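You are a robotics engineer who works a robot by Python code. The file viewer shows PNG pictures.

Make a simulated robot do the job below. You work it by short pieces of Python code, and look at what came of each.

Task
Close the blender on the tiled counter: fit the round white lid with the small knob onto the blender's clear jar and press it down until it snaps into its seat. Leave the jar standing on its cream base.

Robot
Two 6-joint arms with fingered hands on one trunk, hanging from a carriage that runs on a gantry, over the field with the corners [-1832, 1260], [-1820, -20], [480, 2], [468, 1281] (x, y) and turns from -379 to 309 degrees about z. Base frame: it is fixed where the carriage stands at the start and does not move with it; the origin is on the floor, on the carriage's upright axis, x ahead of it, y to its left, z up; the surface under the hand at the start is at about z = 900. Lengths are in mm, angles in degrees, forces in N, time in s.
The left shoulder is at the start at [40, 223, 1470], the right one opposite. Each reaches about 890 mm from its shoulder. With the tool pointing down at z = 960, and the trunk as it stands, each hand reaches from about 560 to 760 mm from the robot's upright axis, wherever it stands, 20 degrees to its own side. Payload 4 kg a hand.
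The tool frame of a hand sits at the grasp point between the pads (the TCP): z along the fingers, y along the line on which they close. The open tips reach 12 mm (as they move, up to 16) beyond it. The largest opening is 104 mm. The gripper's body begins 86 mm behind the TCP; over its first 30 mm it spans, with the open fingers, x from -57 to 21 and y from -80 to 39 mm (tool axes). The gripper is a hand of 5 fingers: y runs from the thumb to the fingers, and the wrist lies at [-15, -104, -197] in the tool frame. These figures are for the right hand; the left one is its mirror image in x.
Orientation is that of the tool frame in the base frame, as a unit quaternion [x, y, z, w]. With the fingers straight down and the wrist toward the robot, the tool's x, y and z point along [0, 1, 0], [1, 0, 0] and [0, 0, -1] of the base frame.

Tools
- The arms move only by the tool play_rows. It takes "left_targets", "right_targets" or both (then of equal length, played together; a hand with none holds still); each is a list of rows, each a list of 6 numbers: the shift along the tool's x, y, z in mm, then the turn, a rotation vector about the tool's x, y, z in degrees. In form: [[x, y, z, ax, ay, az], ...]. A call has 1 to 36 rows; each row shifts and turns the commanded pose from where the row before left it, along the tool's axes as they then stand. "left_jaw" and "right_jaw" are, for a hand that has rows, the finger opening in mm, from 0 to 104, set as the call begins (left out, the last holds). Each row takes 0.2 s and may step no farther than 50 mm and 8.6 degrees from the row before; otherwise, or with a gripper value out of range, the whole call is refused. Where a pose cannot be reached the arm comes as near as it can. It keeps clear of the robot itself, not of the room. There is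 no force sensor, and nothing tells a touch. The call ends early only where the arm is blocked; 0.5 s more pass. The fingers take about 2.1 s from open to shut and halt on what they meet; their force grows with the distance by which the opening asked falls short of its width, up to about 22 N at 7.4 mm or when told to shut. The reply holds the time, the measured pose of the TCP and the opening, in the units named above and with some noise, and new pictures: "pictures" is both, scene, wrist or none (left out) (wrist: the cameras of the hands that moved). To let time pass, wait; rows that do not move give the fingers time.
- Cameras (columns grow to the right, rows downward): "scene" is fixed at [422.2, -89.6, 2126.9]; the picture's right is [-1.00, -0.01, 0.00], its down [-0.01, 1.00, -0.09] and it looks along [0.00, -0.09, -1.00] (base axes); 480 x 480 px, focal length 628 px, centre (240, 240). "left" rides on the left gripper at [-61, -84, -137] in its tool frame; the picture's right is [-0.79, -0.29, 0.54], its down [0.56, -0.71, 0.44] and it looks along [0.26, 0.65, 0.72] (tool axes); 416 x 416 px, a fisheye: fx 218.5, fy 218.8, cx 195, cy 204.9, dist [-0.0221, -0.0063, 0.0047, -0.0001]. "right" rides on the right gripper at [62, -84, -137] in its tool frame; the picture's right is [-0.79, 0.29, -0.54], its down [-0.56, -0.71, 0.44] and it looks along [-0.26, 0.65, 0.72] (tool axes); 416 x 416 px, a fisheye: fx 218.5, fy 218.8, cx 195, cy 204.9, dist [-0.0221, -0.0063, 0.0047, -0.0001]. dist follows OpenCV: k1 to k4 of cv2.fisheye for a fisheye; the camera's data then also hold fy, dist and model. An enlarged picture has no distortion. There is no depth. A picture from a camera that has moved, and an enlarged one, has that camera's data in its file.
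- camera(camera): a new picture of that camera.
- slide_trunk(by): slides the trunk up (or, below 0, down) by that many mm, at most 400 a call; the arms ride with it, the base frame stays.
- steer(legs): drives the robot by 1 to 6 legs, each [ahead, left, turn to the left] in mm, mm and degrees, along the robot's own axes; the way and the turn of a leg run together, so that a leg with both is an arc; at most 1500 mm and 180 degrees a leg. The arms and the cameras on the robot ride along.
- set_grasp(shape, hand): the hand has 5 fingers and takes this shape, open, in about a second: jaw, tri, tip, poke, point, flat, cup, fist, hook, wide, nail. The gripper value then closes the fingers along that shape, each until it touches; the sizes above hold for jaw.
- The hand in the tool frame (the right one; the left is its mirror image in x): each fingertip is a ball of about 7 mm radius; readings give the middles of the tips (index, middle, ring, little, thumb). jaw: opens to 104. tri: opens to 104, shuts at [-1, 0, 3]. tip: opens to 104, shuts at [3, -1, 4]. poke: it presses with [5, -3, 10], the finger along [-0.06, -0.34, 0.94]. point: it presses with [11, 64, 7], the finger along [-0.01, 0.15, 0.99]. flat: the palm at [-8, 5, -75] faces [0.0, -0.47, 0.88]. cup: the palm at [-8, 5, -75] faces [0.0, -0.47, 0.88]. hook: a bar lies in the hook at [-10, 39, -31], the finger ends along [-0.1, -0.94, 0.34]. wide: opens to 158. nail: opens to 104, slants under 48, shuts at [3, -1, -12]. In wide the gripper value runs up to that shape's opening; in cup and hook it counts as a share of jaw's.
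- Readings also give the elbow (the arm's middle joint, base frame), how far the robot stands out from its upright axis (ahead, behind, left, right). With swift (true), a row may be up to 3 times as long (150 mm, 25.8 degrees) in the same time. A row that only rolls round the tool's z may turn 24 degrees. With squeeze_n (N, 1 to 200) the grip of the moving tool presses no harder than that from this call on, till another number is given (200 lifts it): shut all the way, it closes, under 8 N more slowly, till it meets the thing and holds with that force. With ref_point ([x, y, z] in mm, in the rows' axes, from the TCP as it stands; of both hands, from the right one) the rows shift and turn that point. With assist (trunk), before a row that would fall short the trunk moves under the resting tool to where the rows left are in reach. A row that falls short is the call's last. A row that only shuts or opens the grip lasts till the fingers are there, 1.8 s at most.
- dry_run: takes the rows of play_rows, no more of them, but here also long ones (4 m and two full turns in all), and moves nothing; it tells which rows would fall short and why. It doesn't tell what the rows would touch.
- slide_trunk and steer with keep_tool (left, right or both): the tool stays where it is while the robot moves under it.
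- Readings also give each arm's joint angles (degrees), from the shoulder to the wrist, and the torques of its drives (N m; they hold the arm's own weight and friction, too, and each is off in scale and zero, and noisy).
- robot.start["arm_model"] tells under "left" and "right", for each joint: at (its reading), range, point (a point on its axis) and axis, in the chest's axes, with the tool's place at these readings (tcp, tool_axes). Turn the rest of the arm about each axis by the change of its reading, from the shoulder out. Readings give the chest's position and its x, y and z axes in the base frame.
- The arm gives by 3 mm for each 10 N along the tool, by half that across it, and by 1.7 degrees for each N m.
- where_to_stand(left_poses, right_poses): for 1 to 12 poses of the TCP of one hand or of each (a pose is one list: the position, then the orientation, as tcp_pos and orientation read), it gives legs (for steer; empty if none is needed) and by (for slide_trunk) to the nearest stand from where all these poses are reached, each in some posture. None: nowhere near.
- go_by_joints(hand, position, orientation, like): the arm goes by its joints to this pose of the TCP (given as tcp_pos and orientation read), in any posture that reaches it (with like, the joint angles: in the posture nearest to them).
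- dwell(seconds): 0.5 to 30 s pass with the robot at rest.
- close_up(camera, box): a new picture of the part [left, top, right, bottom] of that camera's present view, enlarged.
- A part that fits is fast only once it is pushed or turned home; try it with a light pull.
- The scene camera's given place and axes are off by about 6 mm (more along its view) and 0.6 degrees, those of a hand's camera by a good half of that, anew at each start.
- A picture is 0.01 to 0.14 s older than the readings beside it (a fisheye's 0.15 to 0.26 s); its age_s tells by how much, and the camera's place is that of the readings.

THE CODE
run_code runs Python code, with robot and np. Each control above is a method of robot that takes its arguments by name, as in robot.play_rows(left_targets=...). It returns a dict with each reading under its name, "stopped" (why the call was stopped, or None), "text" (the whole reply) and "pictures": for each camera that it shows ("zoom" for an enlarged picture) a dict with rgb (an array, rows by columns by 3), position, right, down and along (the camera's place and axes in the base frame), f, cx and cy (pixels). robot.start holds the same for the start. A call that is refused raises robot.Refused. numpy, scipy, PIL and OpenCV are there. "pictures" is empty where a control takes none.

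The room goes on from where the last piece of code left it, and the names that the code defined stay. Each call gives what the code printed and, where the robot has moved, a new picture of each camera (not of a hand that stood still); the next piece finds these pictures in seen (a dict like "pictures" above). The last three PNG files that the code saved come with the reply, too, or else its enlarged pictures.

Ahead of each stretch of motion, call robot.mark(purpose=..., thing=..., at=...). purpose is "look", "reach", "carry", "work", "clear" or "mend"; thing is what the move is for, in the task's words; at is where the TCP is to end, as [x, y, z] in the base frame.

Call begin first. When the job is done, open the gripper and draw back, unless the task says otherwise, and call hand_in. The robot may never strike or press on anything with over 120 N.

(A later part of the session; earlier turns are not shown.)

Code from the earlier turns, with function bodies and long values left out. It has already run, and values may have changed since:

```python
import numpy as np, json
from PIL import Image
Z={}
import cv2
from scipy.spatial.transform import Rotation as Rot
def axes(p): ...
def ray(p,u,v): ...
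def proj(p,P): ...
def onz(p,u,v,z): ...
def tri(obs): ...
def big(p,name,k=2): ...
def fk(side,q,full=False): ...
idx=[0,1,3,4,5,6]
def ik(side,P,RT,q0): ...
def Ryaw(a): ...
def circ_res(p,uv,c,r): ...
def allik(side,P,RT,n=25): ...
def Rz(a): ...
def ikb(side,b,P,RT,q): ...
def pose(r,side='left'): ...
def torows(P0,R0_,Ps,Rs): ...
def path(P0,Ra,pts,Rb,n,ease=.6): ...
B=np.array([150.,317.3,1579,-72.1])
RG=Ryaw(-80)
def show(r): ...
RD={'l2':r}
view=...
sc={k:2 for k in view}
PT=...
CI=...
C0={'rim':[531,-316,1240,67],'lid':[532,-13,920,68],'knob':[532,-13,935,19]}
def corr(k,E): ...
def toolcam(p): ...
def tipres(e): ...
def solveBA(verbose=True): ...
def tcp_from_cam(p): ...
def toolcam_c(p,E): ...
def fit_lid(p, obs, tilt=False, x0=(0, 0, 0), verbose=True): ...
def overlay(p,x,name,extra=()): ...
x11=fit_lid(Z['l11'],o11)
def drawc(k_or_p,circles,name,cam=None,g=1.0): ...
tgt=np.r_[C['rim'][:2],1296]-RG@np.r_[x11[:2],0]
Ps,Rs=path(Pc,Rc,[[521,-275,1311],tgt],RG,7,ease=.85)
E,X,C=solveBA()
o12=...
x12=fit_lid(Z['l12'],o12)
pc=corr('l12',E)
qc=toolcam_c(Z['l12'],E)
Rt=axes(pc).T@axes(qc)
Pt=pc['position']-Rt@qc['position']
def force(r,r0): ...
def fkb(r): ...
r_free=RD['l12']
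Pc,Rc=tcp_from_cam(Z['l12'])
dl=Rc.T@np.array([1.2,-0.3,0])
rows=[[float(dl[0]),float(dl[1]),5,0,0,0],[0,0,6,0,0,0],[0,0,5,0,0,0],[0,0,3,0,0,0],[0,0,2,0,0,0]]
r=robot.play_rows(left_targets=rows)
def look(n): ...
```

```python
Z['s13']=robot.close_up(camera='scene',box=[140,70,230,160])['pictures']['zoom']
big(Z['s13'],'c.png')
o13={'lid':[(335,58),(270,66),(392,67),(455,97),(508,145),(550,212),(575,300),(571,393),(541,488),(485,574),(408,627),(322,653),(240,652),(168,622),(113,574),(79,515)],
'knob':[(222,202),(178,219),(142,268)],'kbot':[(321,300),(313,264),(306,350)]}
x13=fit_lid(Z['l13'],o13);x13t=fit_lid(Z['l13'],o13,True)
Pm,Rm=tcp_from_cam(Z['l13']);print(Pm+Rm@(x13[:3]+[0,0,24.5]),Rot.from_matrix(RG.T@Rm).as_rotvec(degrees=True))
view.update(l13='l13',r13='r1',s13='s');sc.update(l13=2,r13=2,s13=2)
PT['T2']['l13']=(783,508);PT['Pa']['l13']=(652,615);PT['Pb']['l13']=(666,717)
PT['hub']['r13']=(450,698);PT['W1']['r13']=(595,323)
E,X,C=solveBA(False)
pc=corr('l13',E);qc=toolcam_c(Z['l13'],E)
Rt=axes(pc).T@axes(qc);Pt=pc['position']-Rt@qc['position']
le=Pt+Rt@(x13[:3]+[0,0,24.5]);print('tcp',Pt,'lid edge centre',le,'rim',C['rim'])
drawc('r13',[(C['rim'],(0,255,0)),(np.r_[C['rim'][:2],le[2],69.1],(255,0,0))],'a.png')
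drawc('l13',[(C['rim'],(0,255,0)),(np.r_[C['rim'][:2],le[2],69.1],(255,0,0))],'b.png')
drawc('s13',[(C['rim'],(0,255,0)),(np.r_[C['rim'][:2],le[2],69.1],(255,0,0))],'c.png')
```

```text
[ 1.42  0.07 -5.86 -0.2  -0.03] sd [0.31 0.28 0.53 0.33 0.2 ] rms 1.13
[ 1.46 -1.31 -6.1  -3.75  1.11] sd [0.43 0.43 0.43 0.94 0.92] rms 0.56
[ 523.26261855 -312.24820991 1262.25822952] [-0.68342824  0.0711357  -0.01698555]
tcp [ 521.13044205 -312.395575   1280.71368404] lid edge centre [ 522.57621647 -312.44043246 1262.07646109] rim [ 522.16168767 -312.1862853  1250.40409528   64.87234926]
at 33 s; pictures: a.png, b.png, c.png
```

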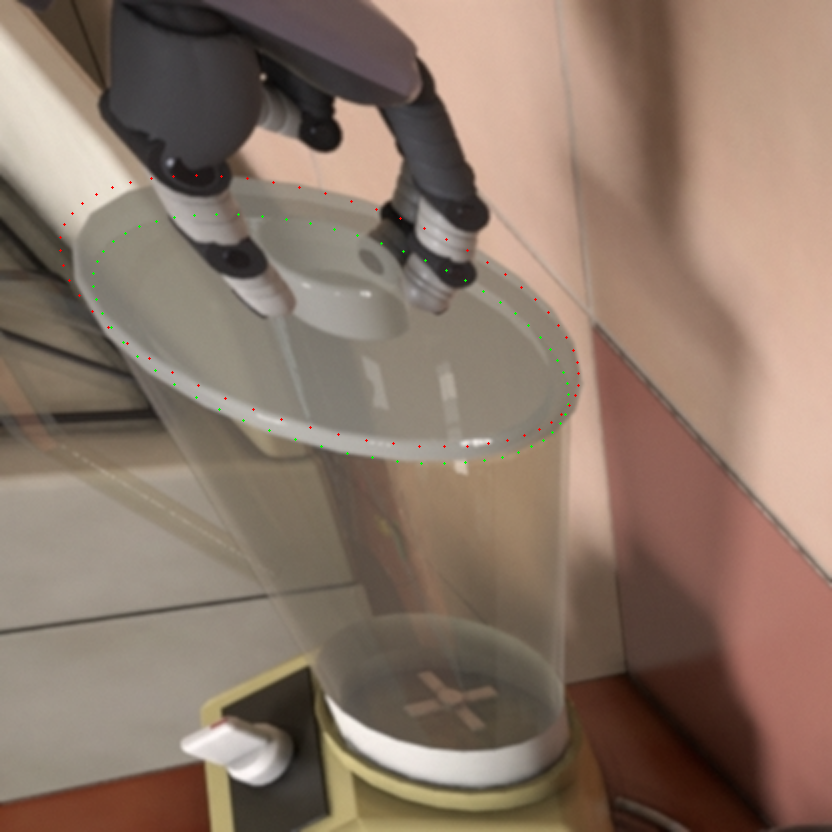

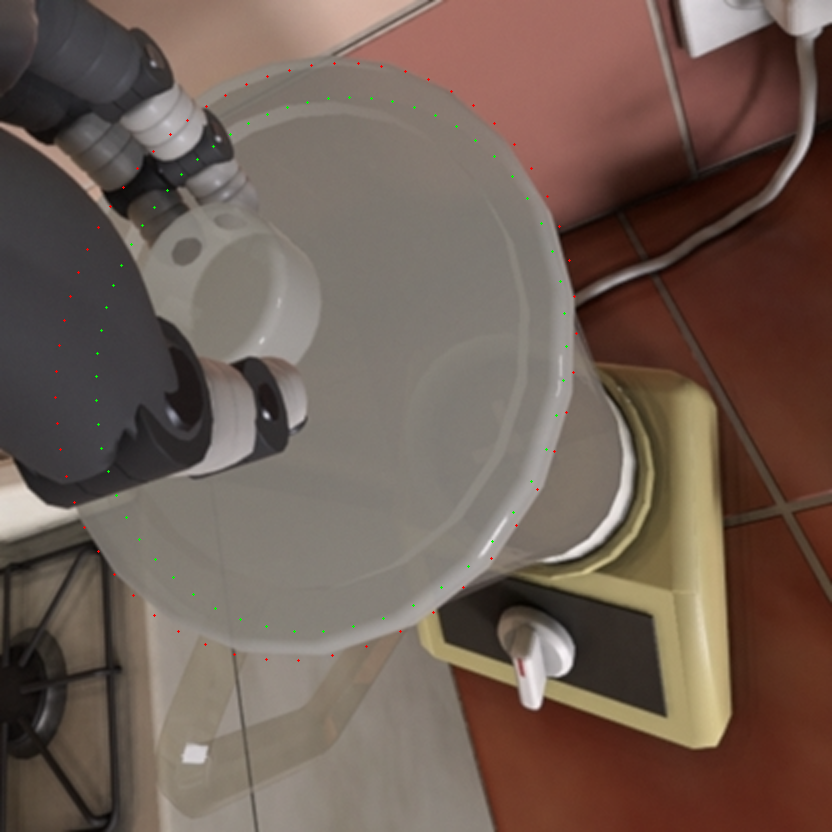

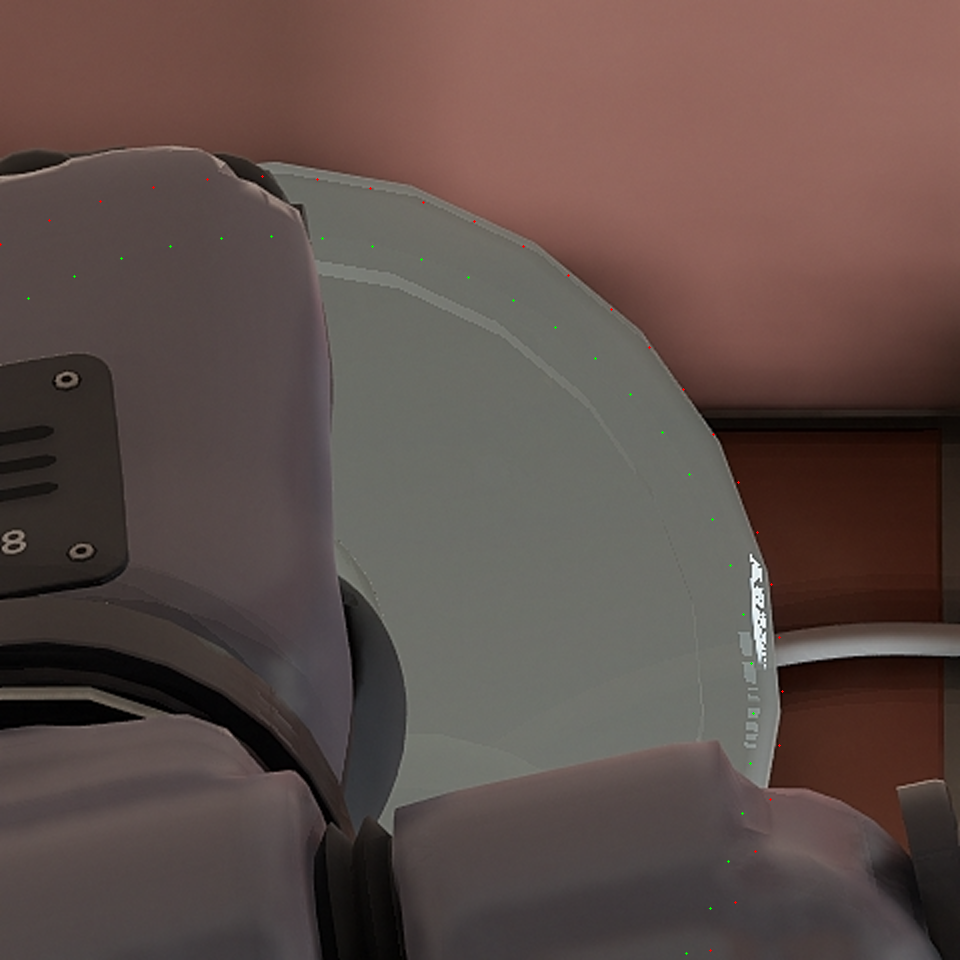

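```python
robot.mark(purpose='work',thing='round white lid',at=[521,-310,1272])
r=robot.play_rows(left_targets=[[-.3,-1.2,-1,0,0,0],[0,-1.0,0,0,0,0],[0,0,1,0,0,0],[0,0,1,0,0,0]]);show(r);print('F',force(r,r_free),fkb(r))
look(14)
view.update(r14='r1');sc.update(r14=2)
drawc('r14',[(C['rim'],(0,255,0)),(np.r_[C['rim'][:2],le[2],69.1],(255,0,0))],'b.png')
```

```text
{'stopped': None, 'clock': 34.3, 'left_tcp_pos': [520.9, -311.1, 1276.6], 'left_orientation': [0.996, 0.087, 0.0, 0.001], 'left_finger_gap': 31.1, 'left_shape': 'tri', 'left_fingertips': [[-6.6, 22.2, 4.9], [10.0, 22.5, 3.4], [26.8, -4.3, -65.1], [43.0, -6.4, -71.8], [1.7, -25.4, 2.9]], 'left_joint angles': [47.8, -11.1, 0.0, 66.2, -6.3, -77.2, -2.9], 'left_joint torques': [23.18, -1.96, -0.06, 5.48, -0.94, 0.54, 0.03], 'left_elbow': [392.2, 70.4, 1375.8], "left joints allow a turn about the tool's z of": [60.0, -80.0], 'chest position': [150.0, 317.3, 1578.8]}
F [ 0.   0.4 -0.5] [ 521.4 -309.9 1275.4]
[ 520.5 -310.1 1275.5]
at 34 s; pictures: scene, left, a.png, b.png
```

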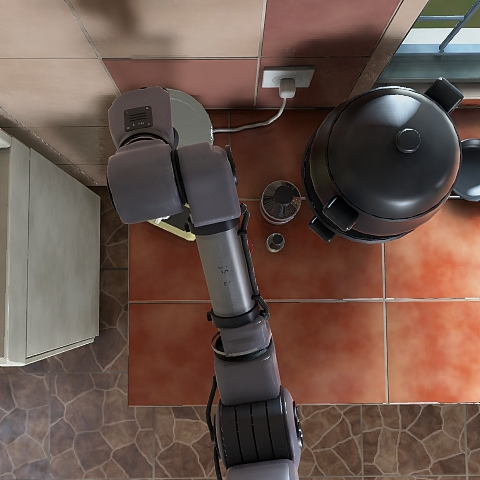

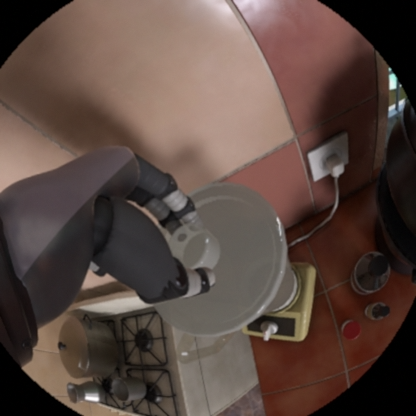

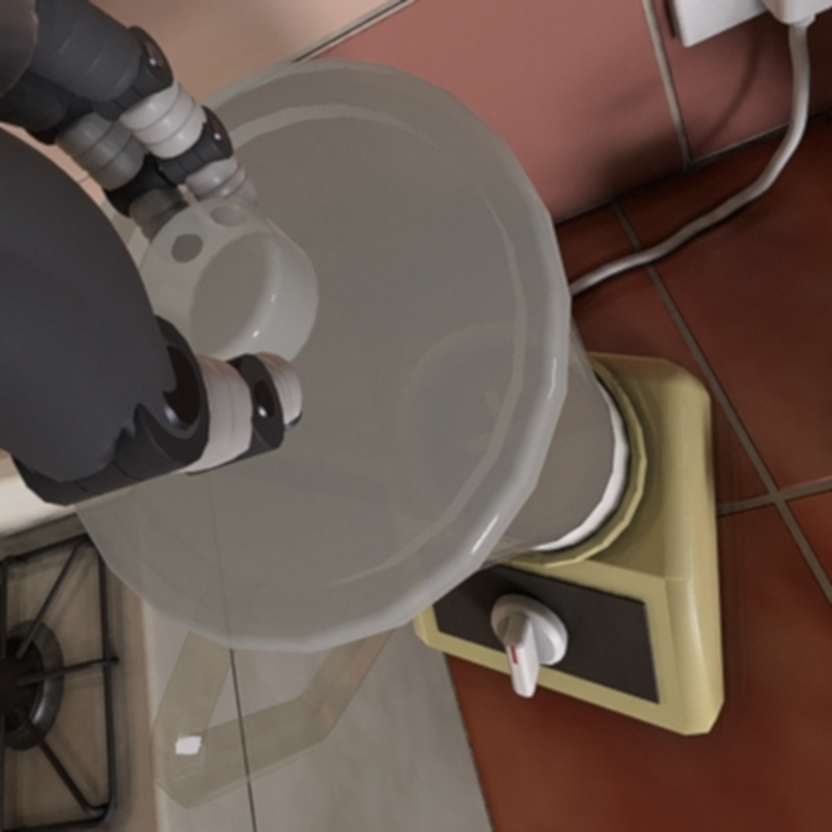

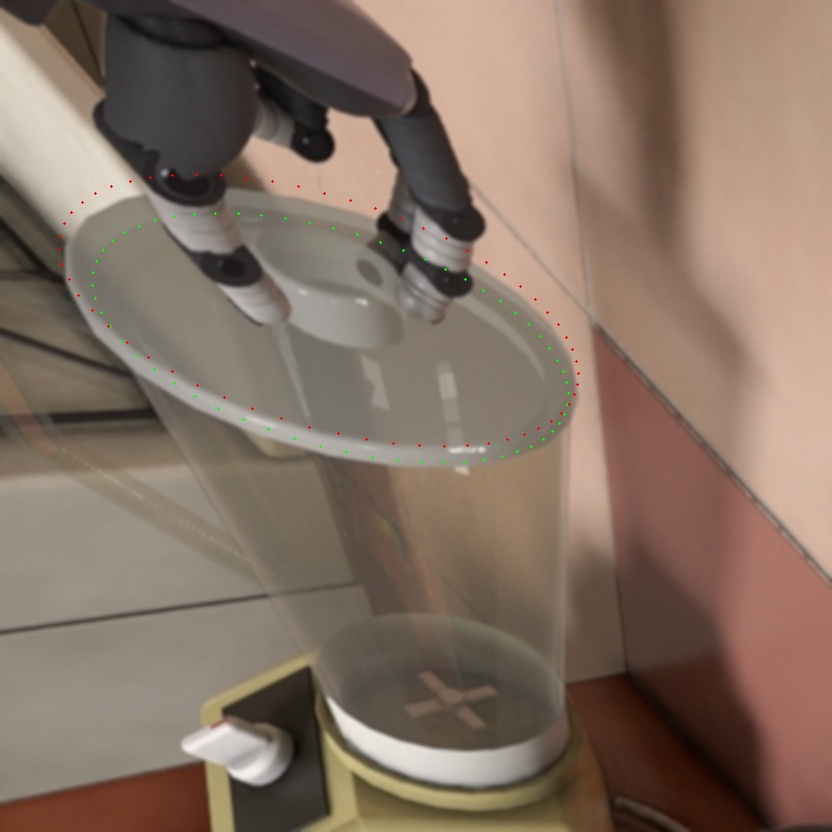

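```python
r_free2=r
robot.mark(purpose='work',thing='round white lid',at=[521,-311,1267])
r=robot.play_rows(left_targets=[[0,0,3,0,0,0],[0,0,3,0,0,0],[0,-.3,2,0,0,0],[0,-.3,2,0,0,0]]);show(r);print('F',force(r,r_free),force(r,r_free2),fkb(r))
look(15)
view.update(r15='r1');sc.update(r15=2)
drawc('r15',[(C['rim'],(0,255,0)),(np.r_[C['rim'][:2],1254,69.1],(255,0,0))],'b.png')
```

```text
{'stopped': None, 'clock': 35.5, 'left_tcp_pos': [521.3, -311.1, 1273.3], 'left_orientation': [0.996, 0.087, 0.001, 0.002], 'left_finger_gap': 32.5, 'left_shape': 'tri', 'left_fingertips': [[-6.9, 21.2, 3.5], [10.0, 22.5, 3.4], [26.8, -4.3, -65.1], [43.0, -6.4, -71.8], [1.7, -25.4, 2.9]], 'left_joint angles': [47.7, -11.2, 0.0, 65.9, -6.4, -76.7, -2.8], 'left_joint torques': [13.63, -1.7, 0.07, 1.46, -0.39, 0.05, -0.06], 'left_elbow': [392.2, 70.4, 1375.8], "left joints allow a turn about the tool's z of": [60.0, -80.0], 'chest position': [150.3, 316.9, 1578.9]}
F [  1.1  -3.9 -13.6] [  1.   -4.3 -13.2] [ 520.8 -311.5 1274. ]
[ 520.1 -310.7 1274.2]
at 36 s; pictures: scene, a.png, b.png
```

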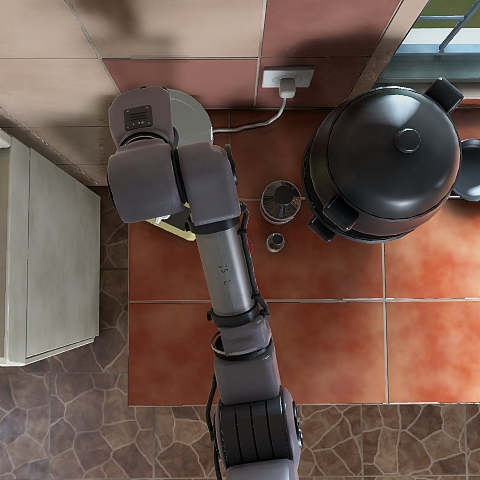

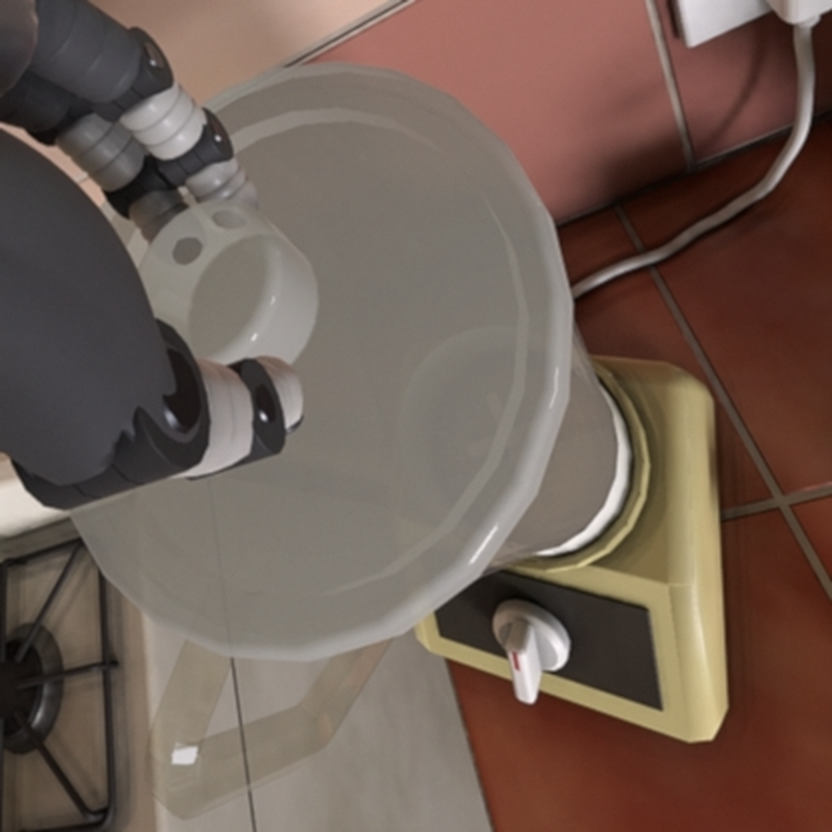

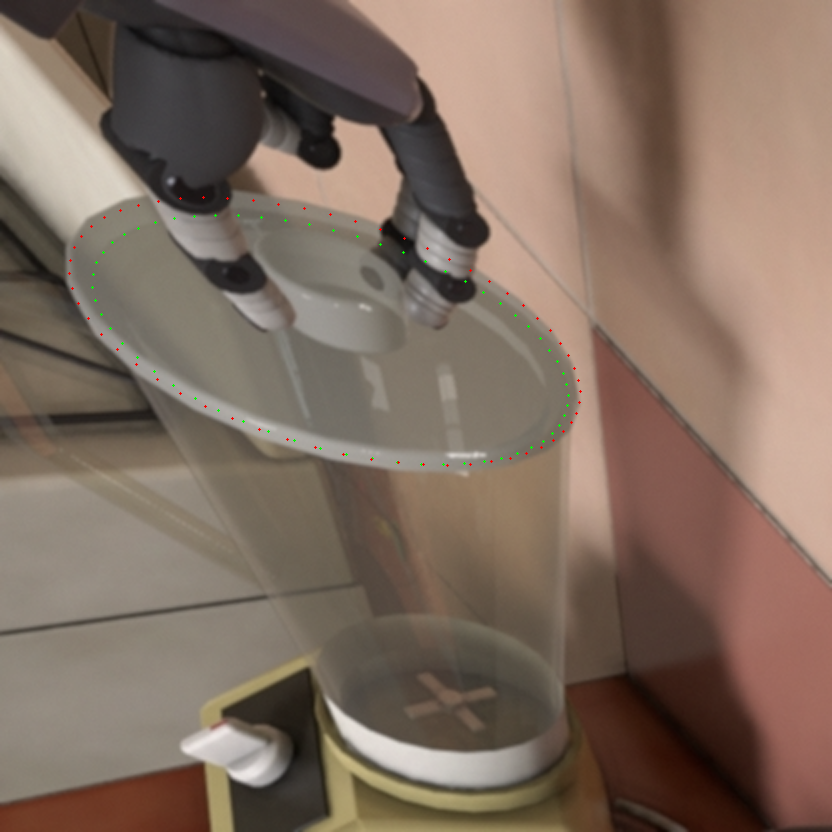

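```python
robot.mark(purpose='work',thing='round white lid',at=[521,-311,1270])
r=robot.play_rows(left_targets=[[0,-1.0,2.5,0,0,0]]*4);show(r);print('F',force(r,r_free),force(r,r_free2),fkb(r))
look(16)
view.update(r16='r1');sc.update(r16=2)
drawc('r16',[(C['rim'],(0,255,0)),(np.r_[C['rim'][:2],1254,69.1],(255,0,0))],'b.png')
def shift(a,b,box):
    l,t,rr,bb=[v//2 for v in box];A=cv2.cvtColor(Z[a]['rgb'],cv2.COLOR_RGB2GRAY).astype(np.float32);Bm=cv2.cvtColor(Z[b]['rgb'],cv2.COLOR_RGB2GRAY).astype(np.float32)
    m=cv2.matchTemplate(cv2.resize(Bm[t-10:bb+10,l-10:rr+10],None,fx=8,fy=8,interpolation=cv2.INTER_CUBIC),cv2.resize(A[t:bb,l:rr],None,fx=8,fy=8,interpolation=cv2.INTER_CUBIC),cv2.TM_CCOEFF_NORMED)
    _,mx,_,loc=cv2.minMaxLoc(m);return (loc[0]-80)/4,(loc[1]-80)/4,round(mx,2)
boxes={'front':(420,440,540,490),'left':(56,215,110,320),'right':(545,330,590,440),'knob':(310,300,400,365),'hub':(390,660,510,740),'dial':(170,700,300,795)}
for a in('r14','r16'):print(a,{k:shift('r15',a,b) for k,b in boxes.items()})
print(np.diff(proj(corr('r15',E),np.array([[453,-312,1255],[453,-312,1254.]]))*2,axis=0))
```

```text
{'stopped': None, 'clock': 36.5, 'left_tcp_pos': [520.7, -310.7, 1273.6], 'left_orientation': [0.996, 0.086, 0.002, 0.004], 'left_finger_gap': 34.0, 'left_shape': 'tri', 'left_fingertips': [[-6.4, 22.1, 3.2], [9.9, 21.6, 3.2], [26.8, -4.3, -65.1], [43.0, -6.4, -71.8], [0.0, -25.4, 1.7]], 'left_joint angles': [47.2, -11.2, 0.0, 66.5, -6.4, -76.8, -2.9], 'left_joint torques': [3.95, -0.51, 0.06, -2.67, 0.11, -0.7, -0.16], 'left_elbow': [391.5, 76.0, 1371.0], "left joints allow a turn about the tool's z of": [60.0, -80.0], 'chest position': [149.6, 315.7, 1579.5]}
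F [  2.3  -6.8 -26.8] [  2.3  -7.2 -26.4] [ 520.1 -310.9 1273.5]
[ 520.4 -310.7 1273.8]
r14 {'front': (-0.5, -5.0, 0.95), 'left': (-0.5, -1.25, 1.0), 'right': (-1.0, -5.5, 1.0), 'knob': (-2.5, -4.75, 0.99), 'hub': (0.5, -1.25, 0.99), 'dial': (0.5, -1.25, 1.0)}
r16 {'front': (-2.75, 2.75, 0.99), 'left': (-3.25, 2.25, 1.0), 'right': (-2.5, 2.5, 1.0), 'knob': (-2.5, 2.75, 0.99), 'hub': (-2.25, 2.25, 0.99), 'dial': (-2.5, 2.25, 1.0)}
[[0.44817286 2.0952816 ]]
at 37 s; pictures: scene, a.png, b.png
```

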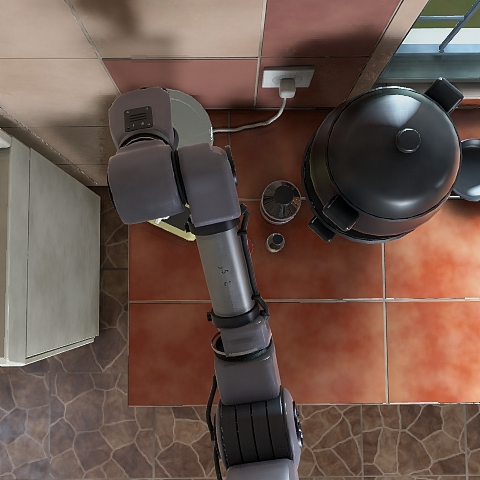

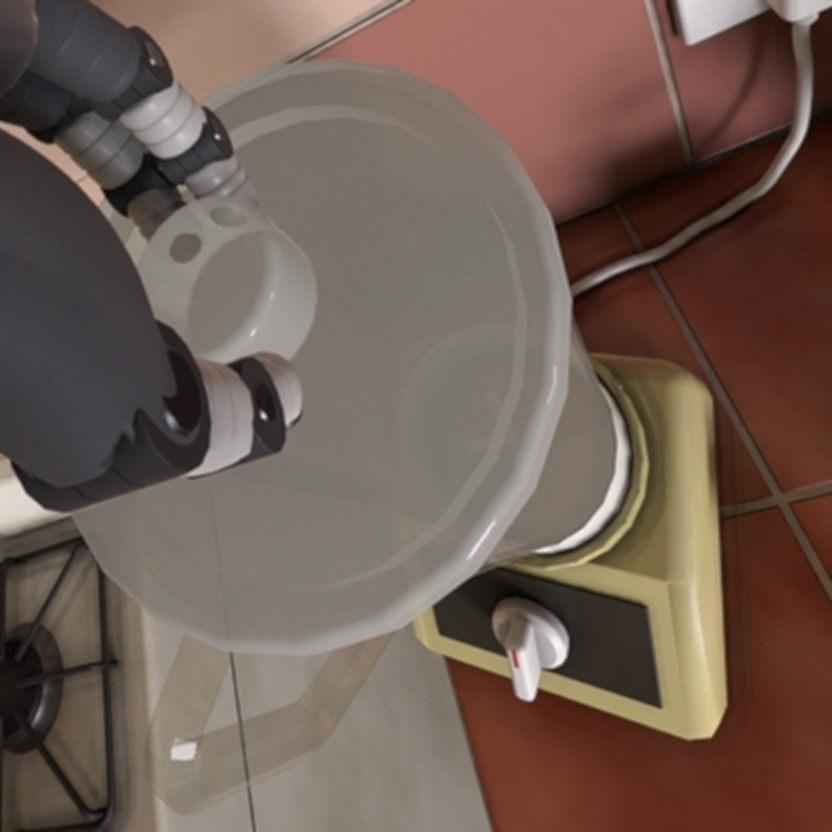

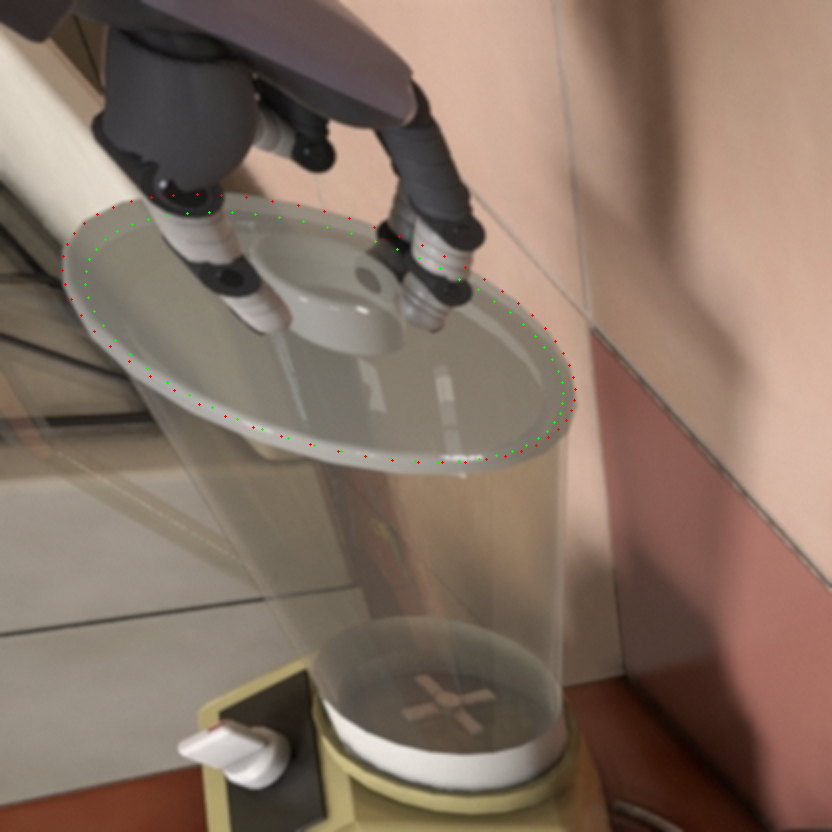

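```python
robot.mark(purpose='work',thing='round white lid',at=[521,-311,1271])
r=robot.play_rows(left_targets=[[-.15,-1.4,3,0,0,0]]*5);show(r);print('F',force(r,r_free),force(r,r_free2),fkb(r))
look(17)
view.update(r17='r1');sc.update(r17=2)
for a in('r17',):print(a,{k:shift('r15',a,b) for k,b in boxes.items()})
```

```text
{'stopped': None, 'clock': 37.7, 'left_tcp_pos': [521.2, -309.3, 1274.0], 'left_orientation': [0.996, 0.087, 0.001, 0.008], 'left_finger_gap': 36.0, 'left_shape': 'tri', 'left_fingertips': [[-8.2, 22.8, 3.1], [10.1, 22.5, 3.0], [26.8, -4.3, -65.1], [43.0, -6.4, -71.8], [0.4, -24.4, 1.9]], 'left_joint angles': [46.1, -11.3, 0.0, 68.1, -6.4, -76.8, -3.1], 'left_joint torques': [-11.95, 1.26, -0.28, -10.29, 0.53, -2.44, -0.41], 'left_elbow': [391.7, 77.6, 1367.9], "left joints allow a turn about the tool's z of": [60.0, -80.0], 'chest position': [151.0, 313.5, 1578.4]}
F [  4.7  -9.6 -49. ] [  4.7 -10.  -48.5] [ 520.7 -310.5 1271.9]
[ 521.  -308.9 1274.3]
r17 {'front': (-5.0, 6.75, 0.98), 'left': (-7.0, 6.5, 0.98), 'right': (-5.0, 6.5, 1.0), 'knob': (-5.5, 7.25, 1.0), 'hub': (-4.75, 6.25, 0.99), 'dial': (-5.5, 6.25, 1.0)}
at 38 s; pictures: scene, a.png, b.png
```

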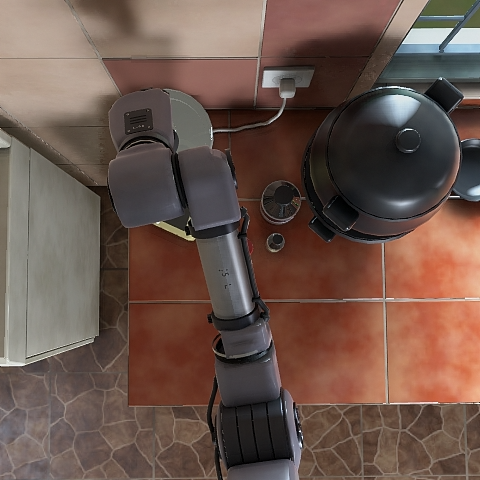

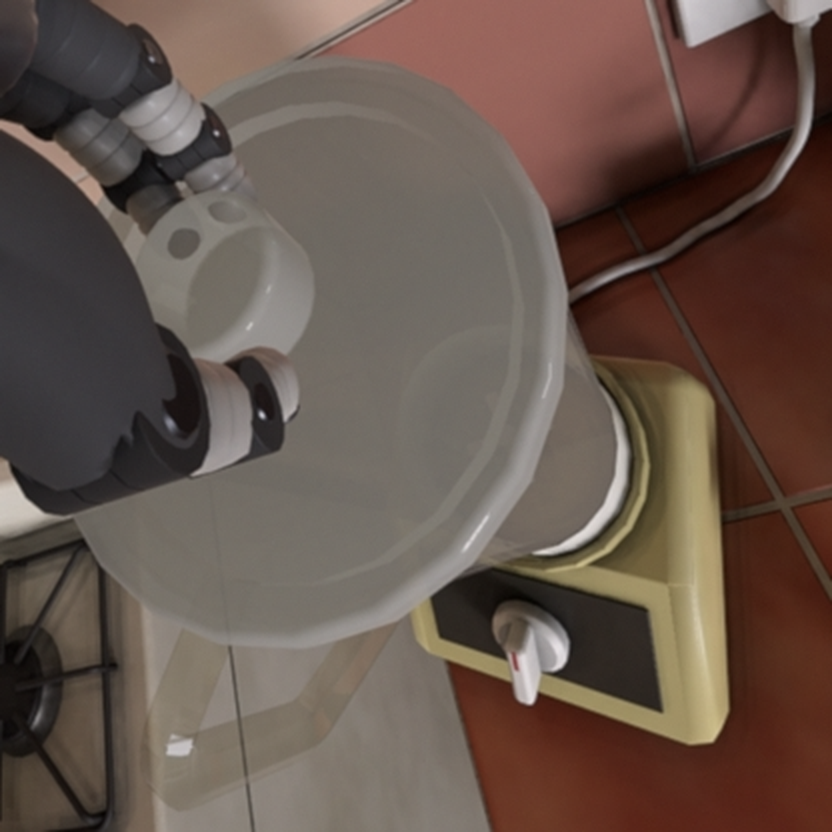

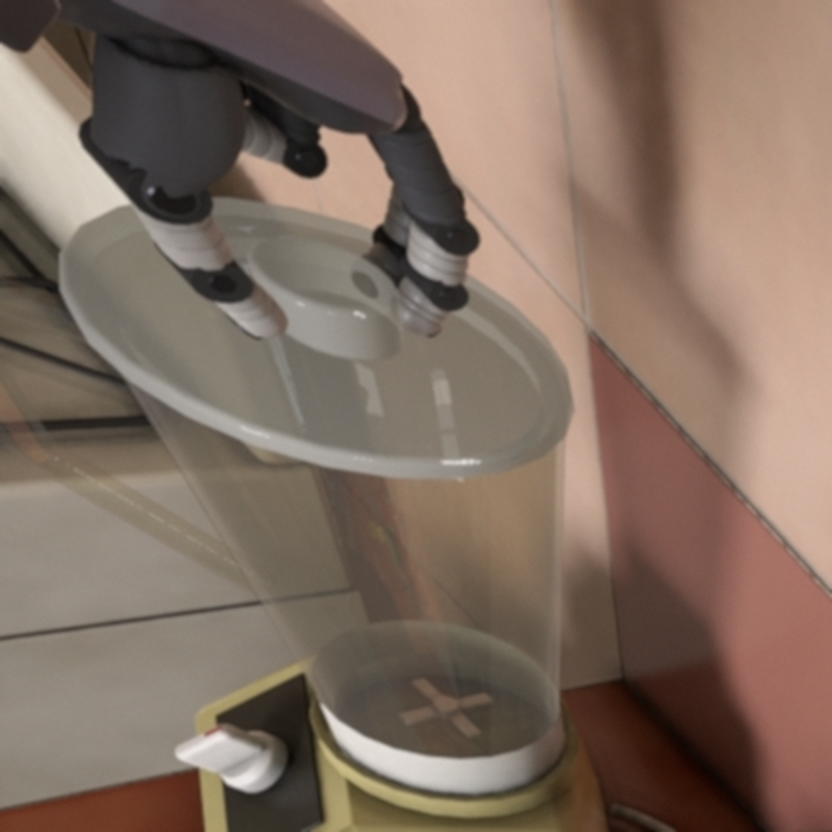

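```python
robot.mark(purpose='work',thing='round white lid',at=[521,-311,1276])
r=robot.play_rows(left_targets=[[.2,2.9,-7,0,0,0],[.3,4.1,-9,0,0,0],[.25,3.8,-9,0,0,0],[0,.8,-7,0,0,0],[0,0,-3,0,0,0],[0,0,-1.5,0,0,0]]);show(r);print('F',force(r,r_free),force(r,r_free2),fkb(r))
look(18)
view.update(r18='r1');sc.update(r18=2)
for a in('r14','r18',):print(a,{k:shift('r15',a,b) for k,b in boxes.items()})
```

```text
{'stopped': None, 'clock': 39.2, 'left_tcp_pos': [520.6, -309.2, 1276.8], 'left_orientation': [0.996, 0.086, 0.0, 0.0], 'left_finger_gap': 32.4, 'left_shape': 'tri', 'left_fingertips': [[-7.7, 22.1, 4.2], [9.9, 23.1, 4.1], [26.8, -4.3, -65.1], [43.0, -6.4, -71.8], [0.1, -23.2, 2.0]], 'left_joint angles': [47.8, -11.1, 0.0, 66.4, -6.2, -77.5, -3.0], 'left_joint torques': [23.23, -2.69, -0.08, 6.77, -0.99, 0.38, 0.02], 'left_elbow': [392.3, 72.0, 1377.5], "left joints allow a turn about the tool's z of": [60.0, -80.0], 'chest position': [149.9, 316.8, 1579.5]}
F [-1.   2.6  2.4] [-1.   2.2  2.9] [ 520.9 -309.8 1276.9]
[ 520.5 -310.1 1275.2]
r14 {'front': (-0.5, -5.0, 0.95), 'left': (-0.5, -1.25, 1.0), 'right': (-1.0, -5.5, 1.0), 'knob': (-2.5, -4.75, 0.99), 'hub': (0.5, -1.25, 0.99), 'dial': (0.5, -1.25, 1.0)}
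r18 {'front': (-1.25, -1.75, 0.98), 'left': (-1.0, -2.25, 1.0), 'right': (-0.25, -2.0, 1.0), 'knob': (-0.75, -2.5, 1.0), 'hub': (-0.25, -0.25, 0.99), 'dial': (-0.25, -0.5, 1.0)}
at 39 s; pictures: scene, left, a.png, b.png
```

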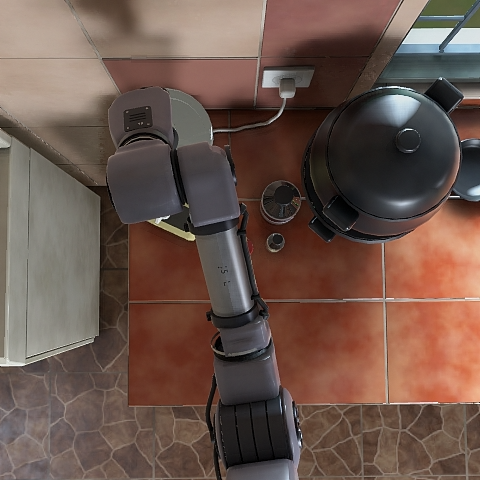

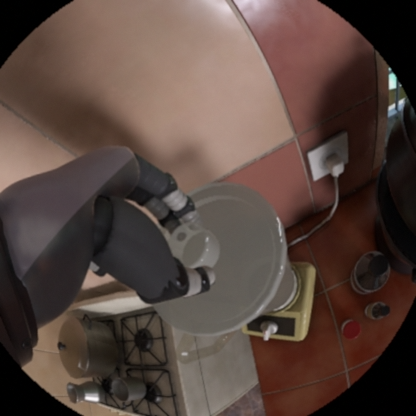

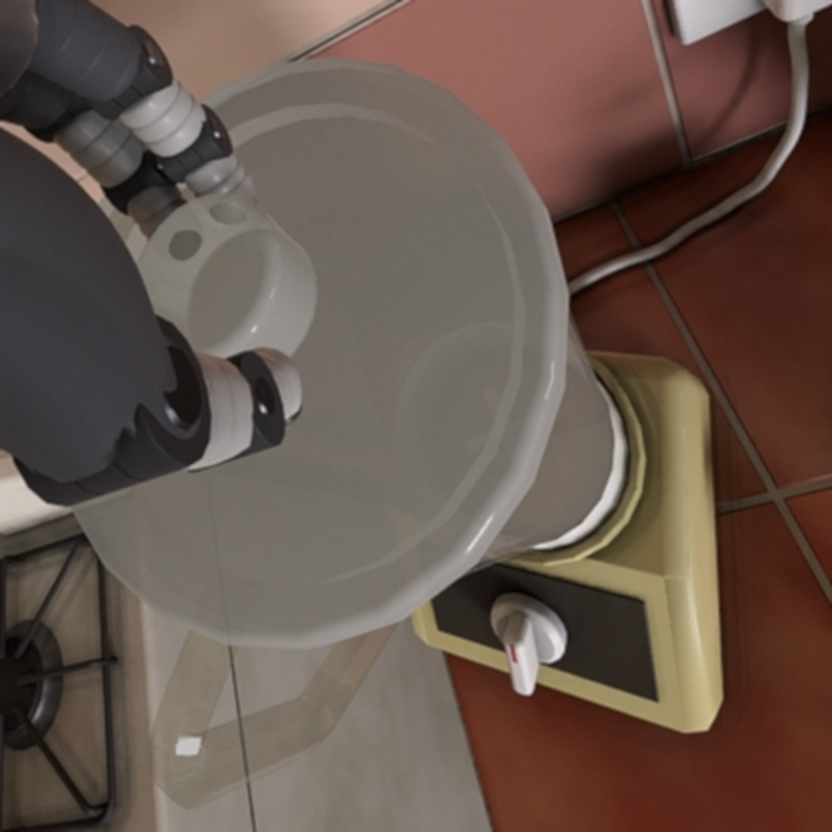

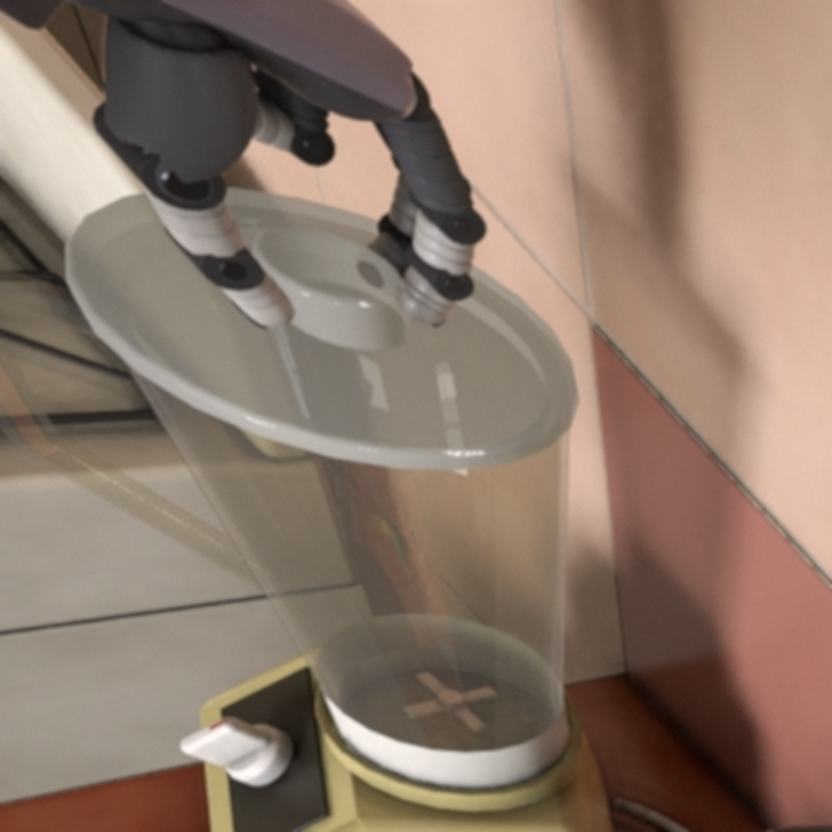

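```python
robot.mark(purpose='work',thing='round white lid',at=[521,-311,1278])
r=robot.play_rows(left_targets=[[0,0,-1.5,0,0,0],[0,0,-1.5,0,0,0]]);show(r);print('F',force(r,r_free),force(r,r_free2),fkb(r))
look(19)
boxes['collar']=(340,735,540,800);boxes['wall']=(570,280,660,380)
for a in('r18','r19',):print(a,{k:shift('r15',a,b) for k,b in boxes.items()})
```

```text
{'stopped': None, 'clock': 40.1, 'left_tcp_pos': [521.9, -309.6, 1280.7], 'left_orientation': [0.996, 0.086, 0.0, 0.001], 'left_finger_gap': 33.0, 'left_shape': 'tri', 'left_fingertips': [[-7.1, 22.1, 3.6], [9.8, 22.1, 4.0], [26.8, -4.3, -65.1], [43.0, -6.4, -71.8], [0.1, -24.9, 3.4]], 'left_joint angles': [48.0, -11.1, 0.0, 66.5, -6.3, -77.7, -2.9], 'left_joint torques': [23.06, -2.37, -0.04, 5.57, -0.89, 0.63, 0.04], 'left_elbow': [392.3, 69.5, 1375.7], "left joints allow a turn about the tool's z of": [60.0, -80.0], 'chest position': [149.9, 317.1, 1579.8]}
F [-0.2 -0.1 -0.5] [-0.2 -0.5  0. ] [ 521.5 -309.8 1279.9]
[ 519.9 -310.6 1280.2]
r18 {'front': (-1.25, -1.75, 0.98), 'left': (-1.0, -2.25, 1.0), 'right': (-0.25, -2.0, 1.0), 'knob': (-0.75, -2.5, 1.0), 'hub': (-0.25, -0.25, 0.99), 'dial': (-0.25, -0.5, 1.0), 'collar': (0.0, -0.25, 1.0), 'wall': (-0.25, -0.25, 1.0)}
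r19 {'front': (-3.25, -12.0, 0.85), 'left': (-8.0, -14.25, 0.97), 'right': (-1.75, -12.0, 1.0), 'knob': (-4.25, -14.0, 0.99), 'hub': (0.0, -0.5, 0.99), 'dial': (0.25, -0.5, 1.0), 'collar': (0.5, -0.25, 1.0), 'wall': (0.25, -0.25, 0.99)}
at 40 s; pictures: scene, left, a.png, b.png
```

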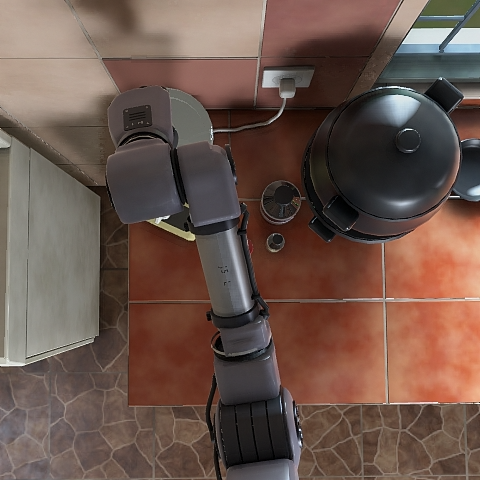

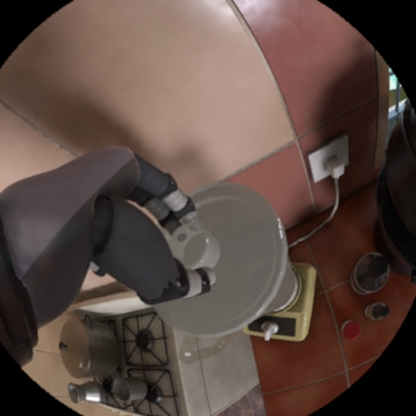

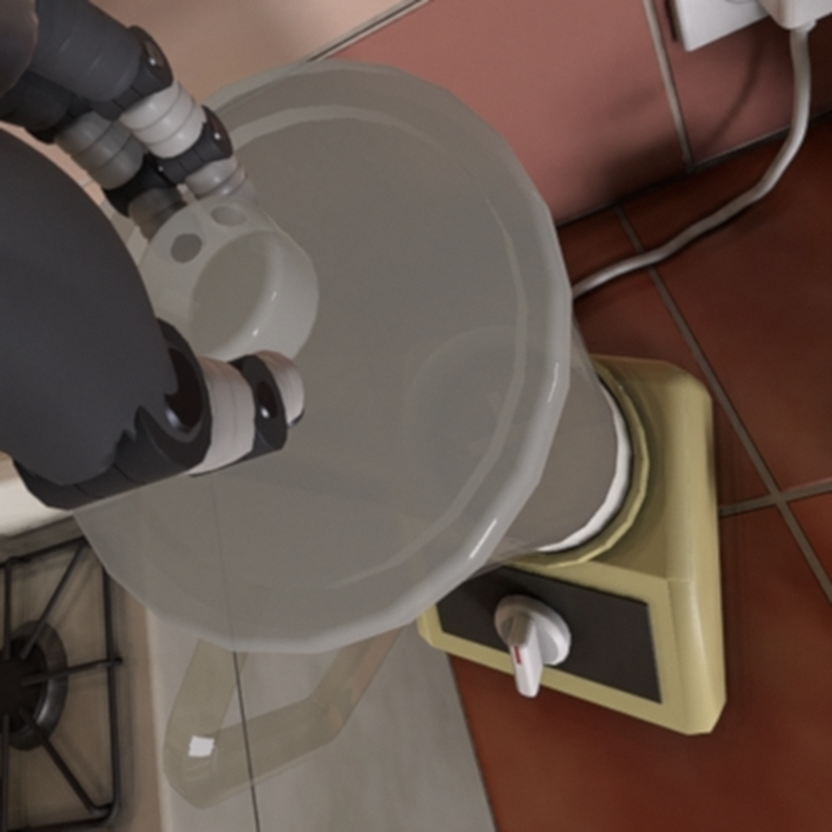

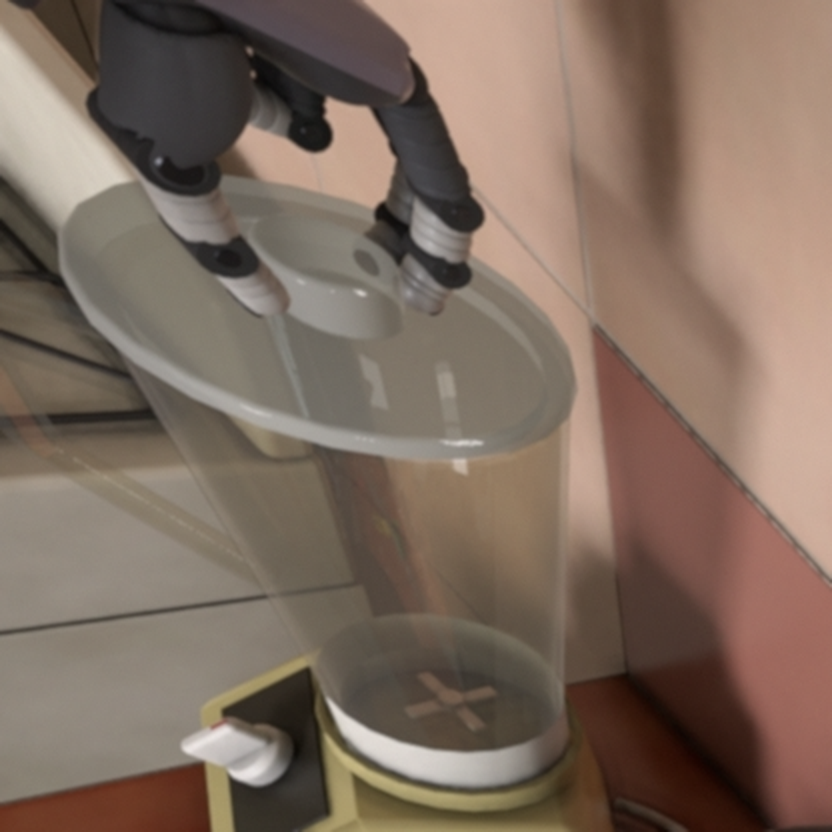

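```python
def crop(k,box,m=3,g=1.0):
    l,t,rr,bb=[v//2 for v in box];im=cv2.resize(Z[k]['rgb'][t:bb,l:rr],None,fx=m,fy=m,interpolation=cv2.INTER_CUBIC)
    im=np.clip((im.astype(float)-60)*g+60,0,255).astype(np.uint8);cv2.putText(im,k,(4,16),0,.6,(0,255,0),1);return im
ks=[14,15,16,17,18,19]
T=[crop('l%d'%n,(280,360,600,680),2,1.6) for n in ks]
Image.fromarray(np.vstack([np.hstack(T[:3]),np.hstack(T[3:])])).save('a.png')
T=[crop('r%d'%n,(340,340,610,500),4,1.6) for n in ks]
Image.fromarray(np.vstack([np.hstack(T[:2]),np.hstack(T[2:4]),np.hstack(T[4:])])).save('b.png')
T=[crop('r%d'%n,(30,230,300,470),3,1.6) for n in ks]
Image.fromarray(np.vstack([np.hstack(T[:3]),np.hstack(T[3:])])).save('c.png')
lb={'dial':(480,590,590,700),'T2':(730,460,810,540),'handle':(160,720,230,790),'plug':(660,22,800,100),'knob':(150,200,320,340),'lidR':(520,330,590,440),'lidB':(240,610,400,670),'lidT':(260,45,440,130)}
for n in ks: print(n,{k:shift('l15','l%d'%n,b) for k,b in lb.items()})
```

```text
14 {'dial': (-2.25, -6.0, 1.0), 'T2': (-4.5, -4.5, 0.99), 'handle': (3.5, -10.25, 0.99), 'plug': (-3.75, -0.5, 1.0), 'knob': (0.25, -2.25, 0.99), 'lidR': (-2.75, -4.25, 1.0), 'lidB': (0.75, -8.75, 0.99), 'lidT': (6.0, -4.0, 0.94)}
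15 {'dial': (0.0, 0.0, 1.0), 'T2': (0.0, 0.0, 1.0), 'handle': (0.0, 0.0, 1.0), 'plug': (0.0, 0.0, 1.0), 'knob': (0.0, 0.0, 1.0), 'lidR': (0.0, 0.0, 1.0), 'lidB': (0.0, 0.0, 1.0), 'lidT': (0.0, 0.0, 1.0)}
16 {'dial': (-0.75, -2.25, 1.0), 'T2': (-1.0, -2.0, 0.99), 'handle': (-1.0, -4.0, 1.0), 'plug': (-1.25, -2.0, 1.0), 'knob': (-2.25, -2.25, 0.98), 'lidR': (-1.75, -4.25, 1.0), 'lidB': (0.0, -6.0, 1.0), 'lidT': (1.75, -3.5, 0.98)}
17 {'dial': (-0.5, 1.25, 1.0), 'T2': (1.5, 2.25, 0.99), 'handle': (-4.75, -8.0, 0.98), 'plug': (0.0, 0.0, 1.0), 'knob': (-5.0, -6.5, 0.93), 'lidR': (-6.0, -11.75, 0.99), 'lidB': (-4.25, -13.25, 0.98), 'lidT': (8.25, -6.25, 0.93)}
18 {'dial': (-2.75, -7.5, 1.0), 'T2': (-5.5, -6.25, 0.99), 'handle': (3.5, -9.25, 0.99), 'plug': (-4.75, -2.25, 1.0), 'knob': (-1.5, -5.25, 0.99), 'lidR': (-4.25, -8.25, 0.99), 'lidB': (1.0, -13.25, 0.99), 'lidT': (3.5, -4.75, 0.96)}
19 {'dial': (1.0, -5.75, 1.0), 'T2': (-3.25, -3.25, 0.99), 'handle': (16.25, -8.5, 0.93), 'plug': (-2.0, 4.25, 0.99), 'knob': (-0.25, -2.75, 0.99), 'lidR': (-1.0, -5.25, 0.99), 'lidB': (4.0, -8.25, 0.98), 'lidT': (20.0, -4.25, 0.83)}
at 40 s; pictures: a.png, b.png, c.png
```

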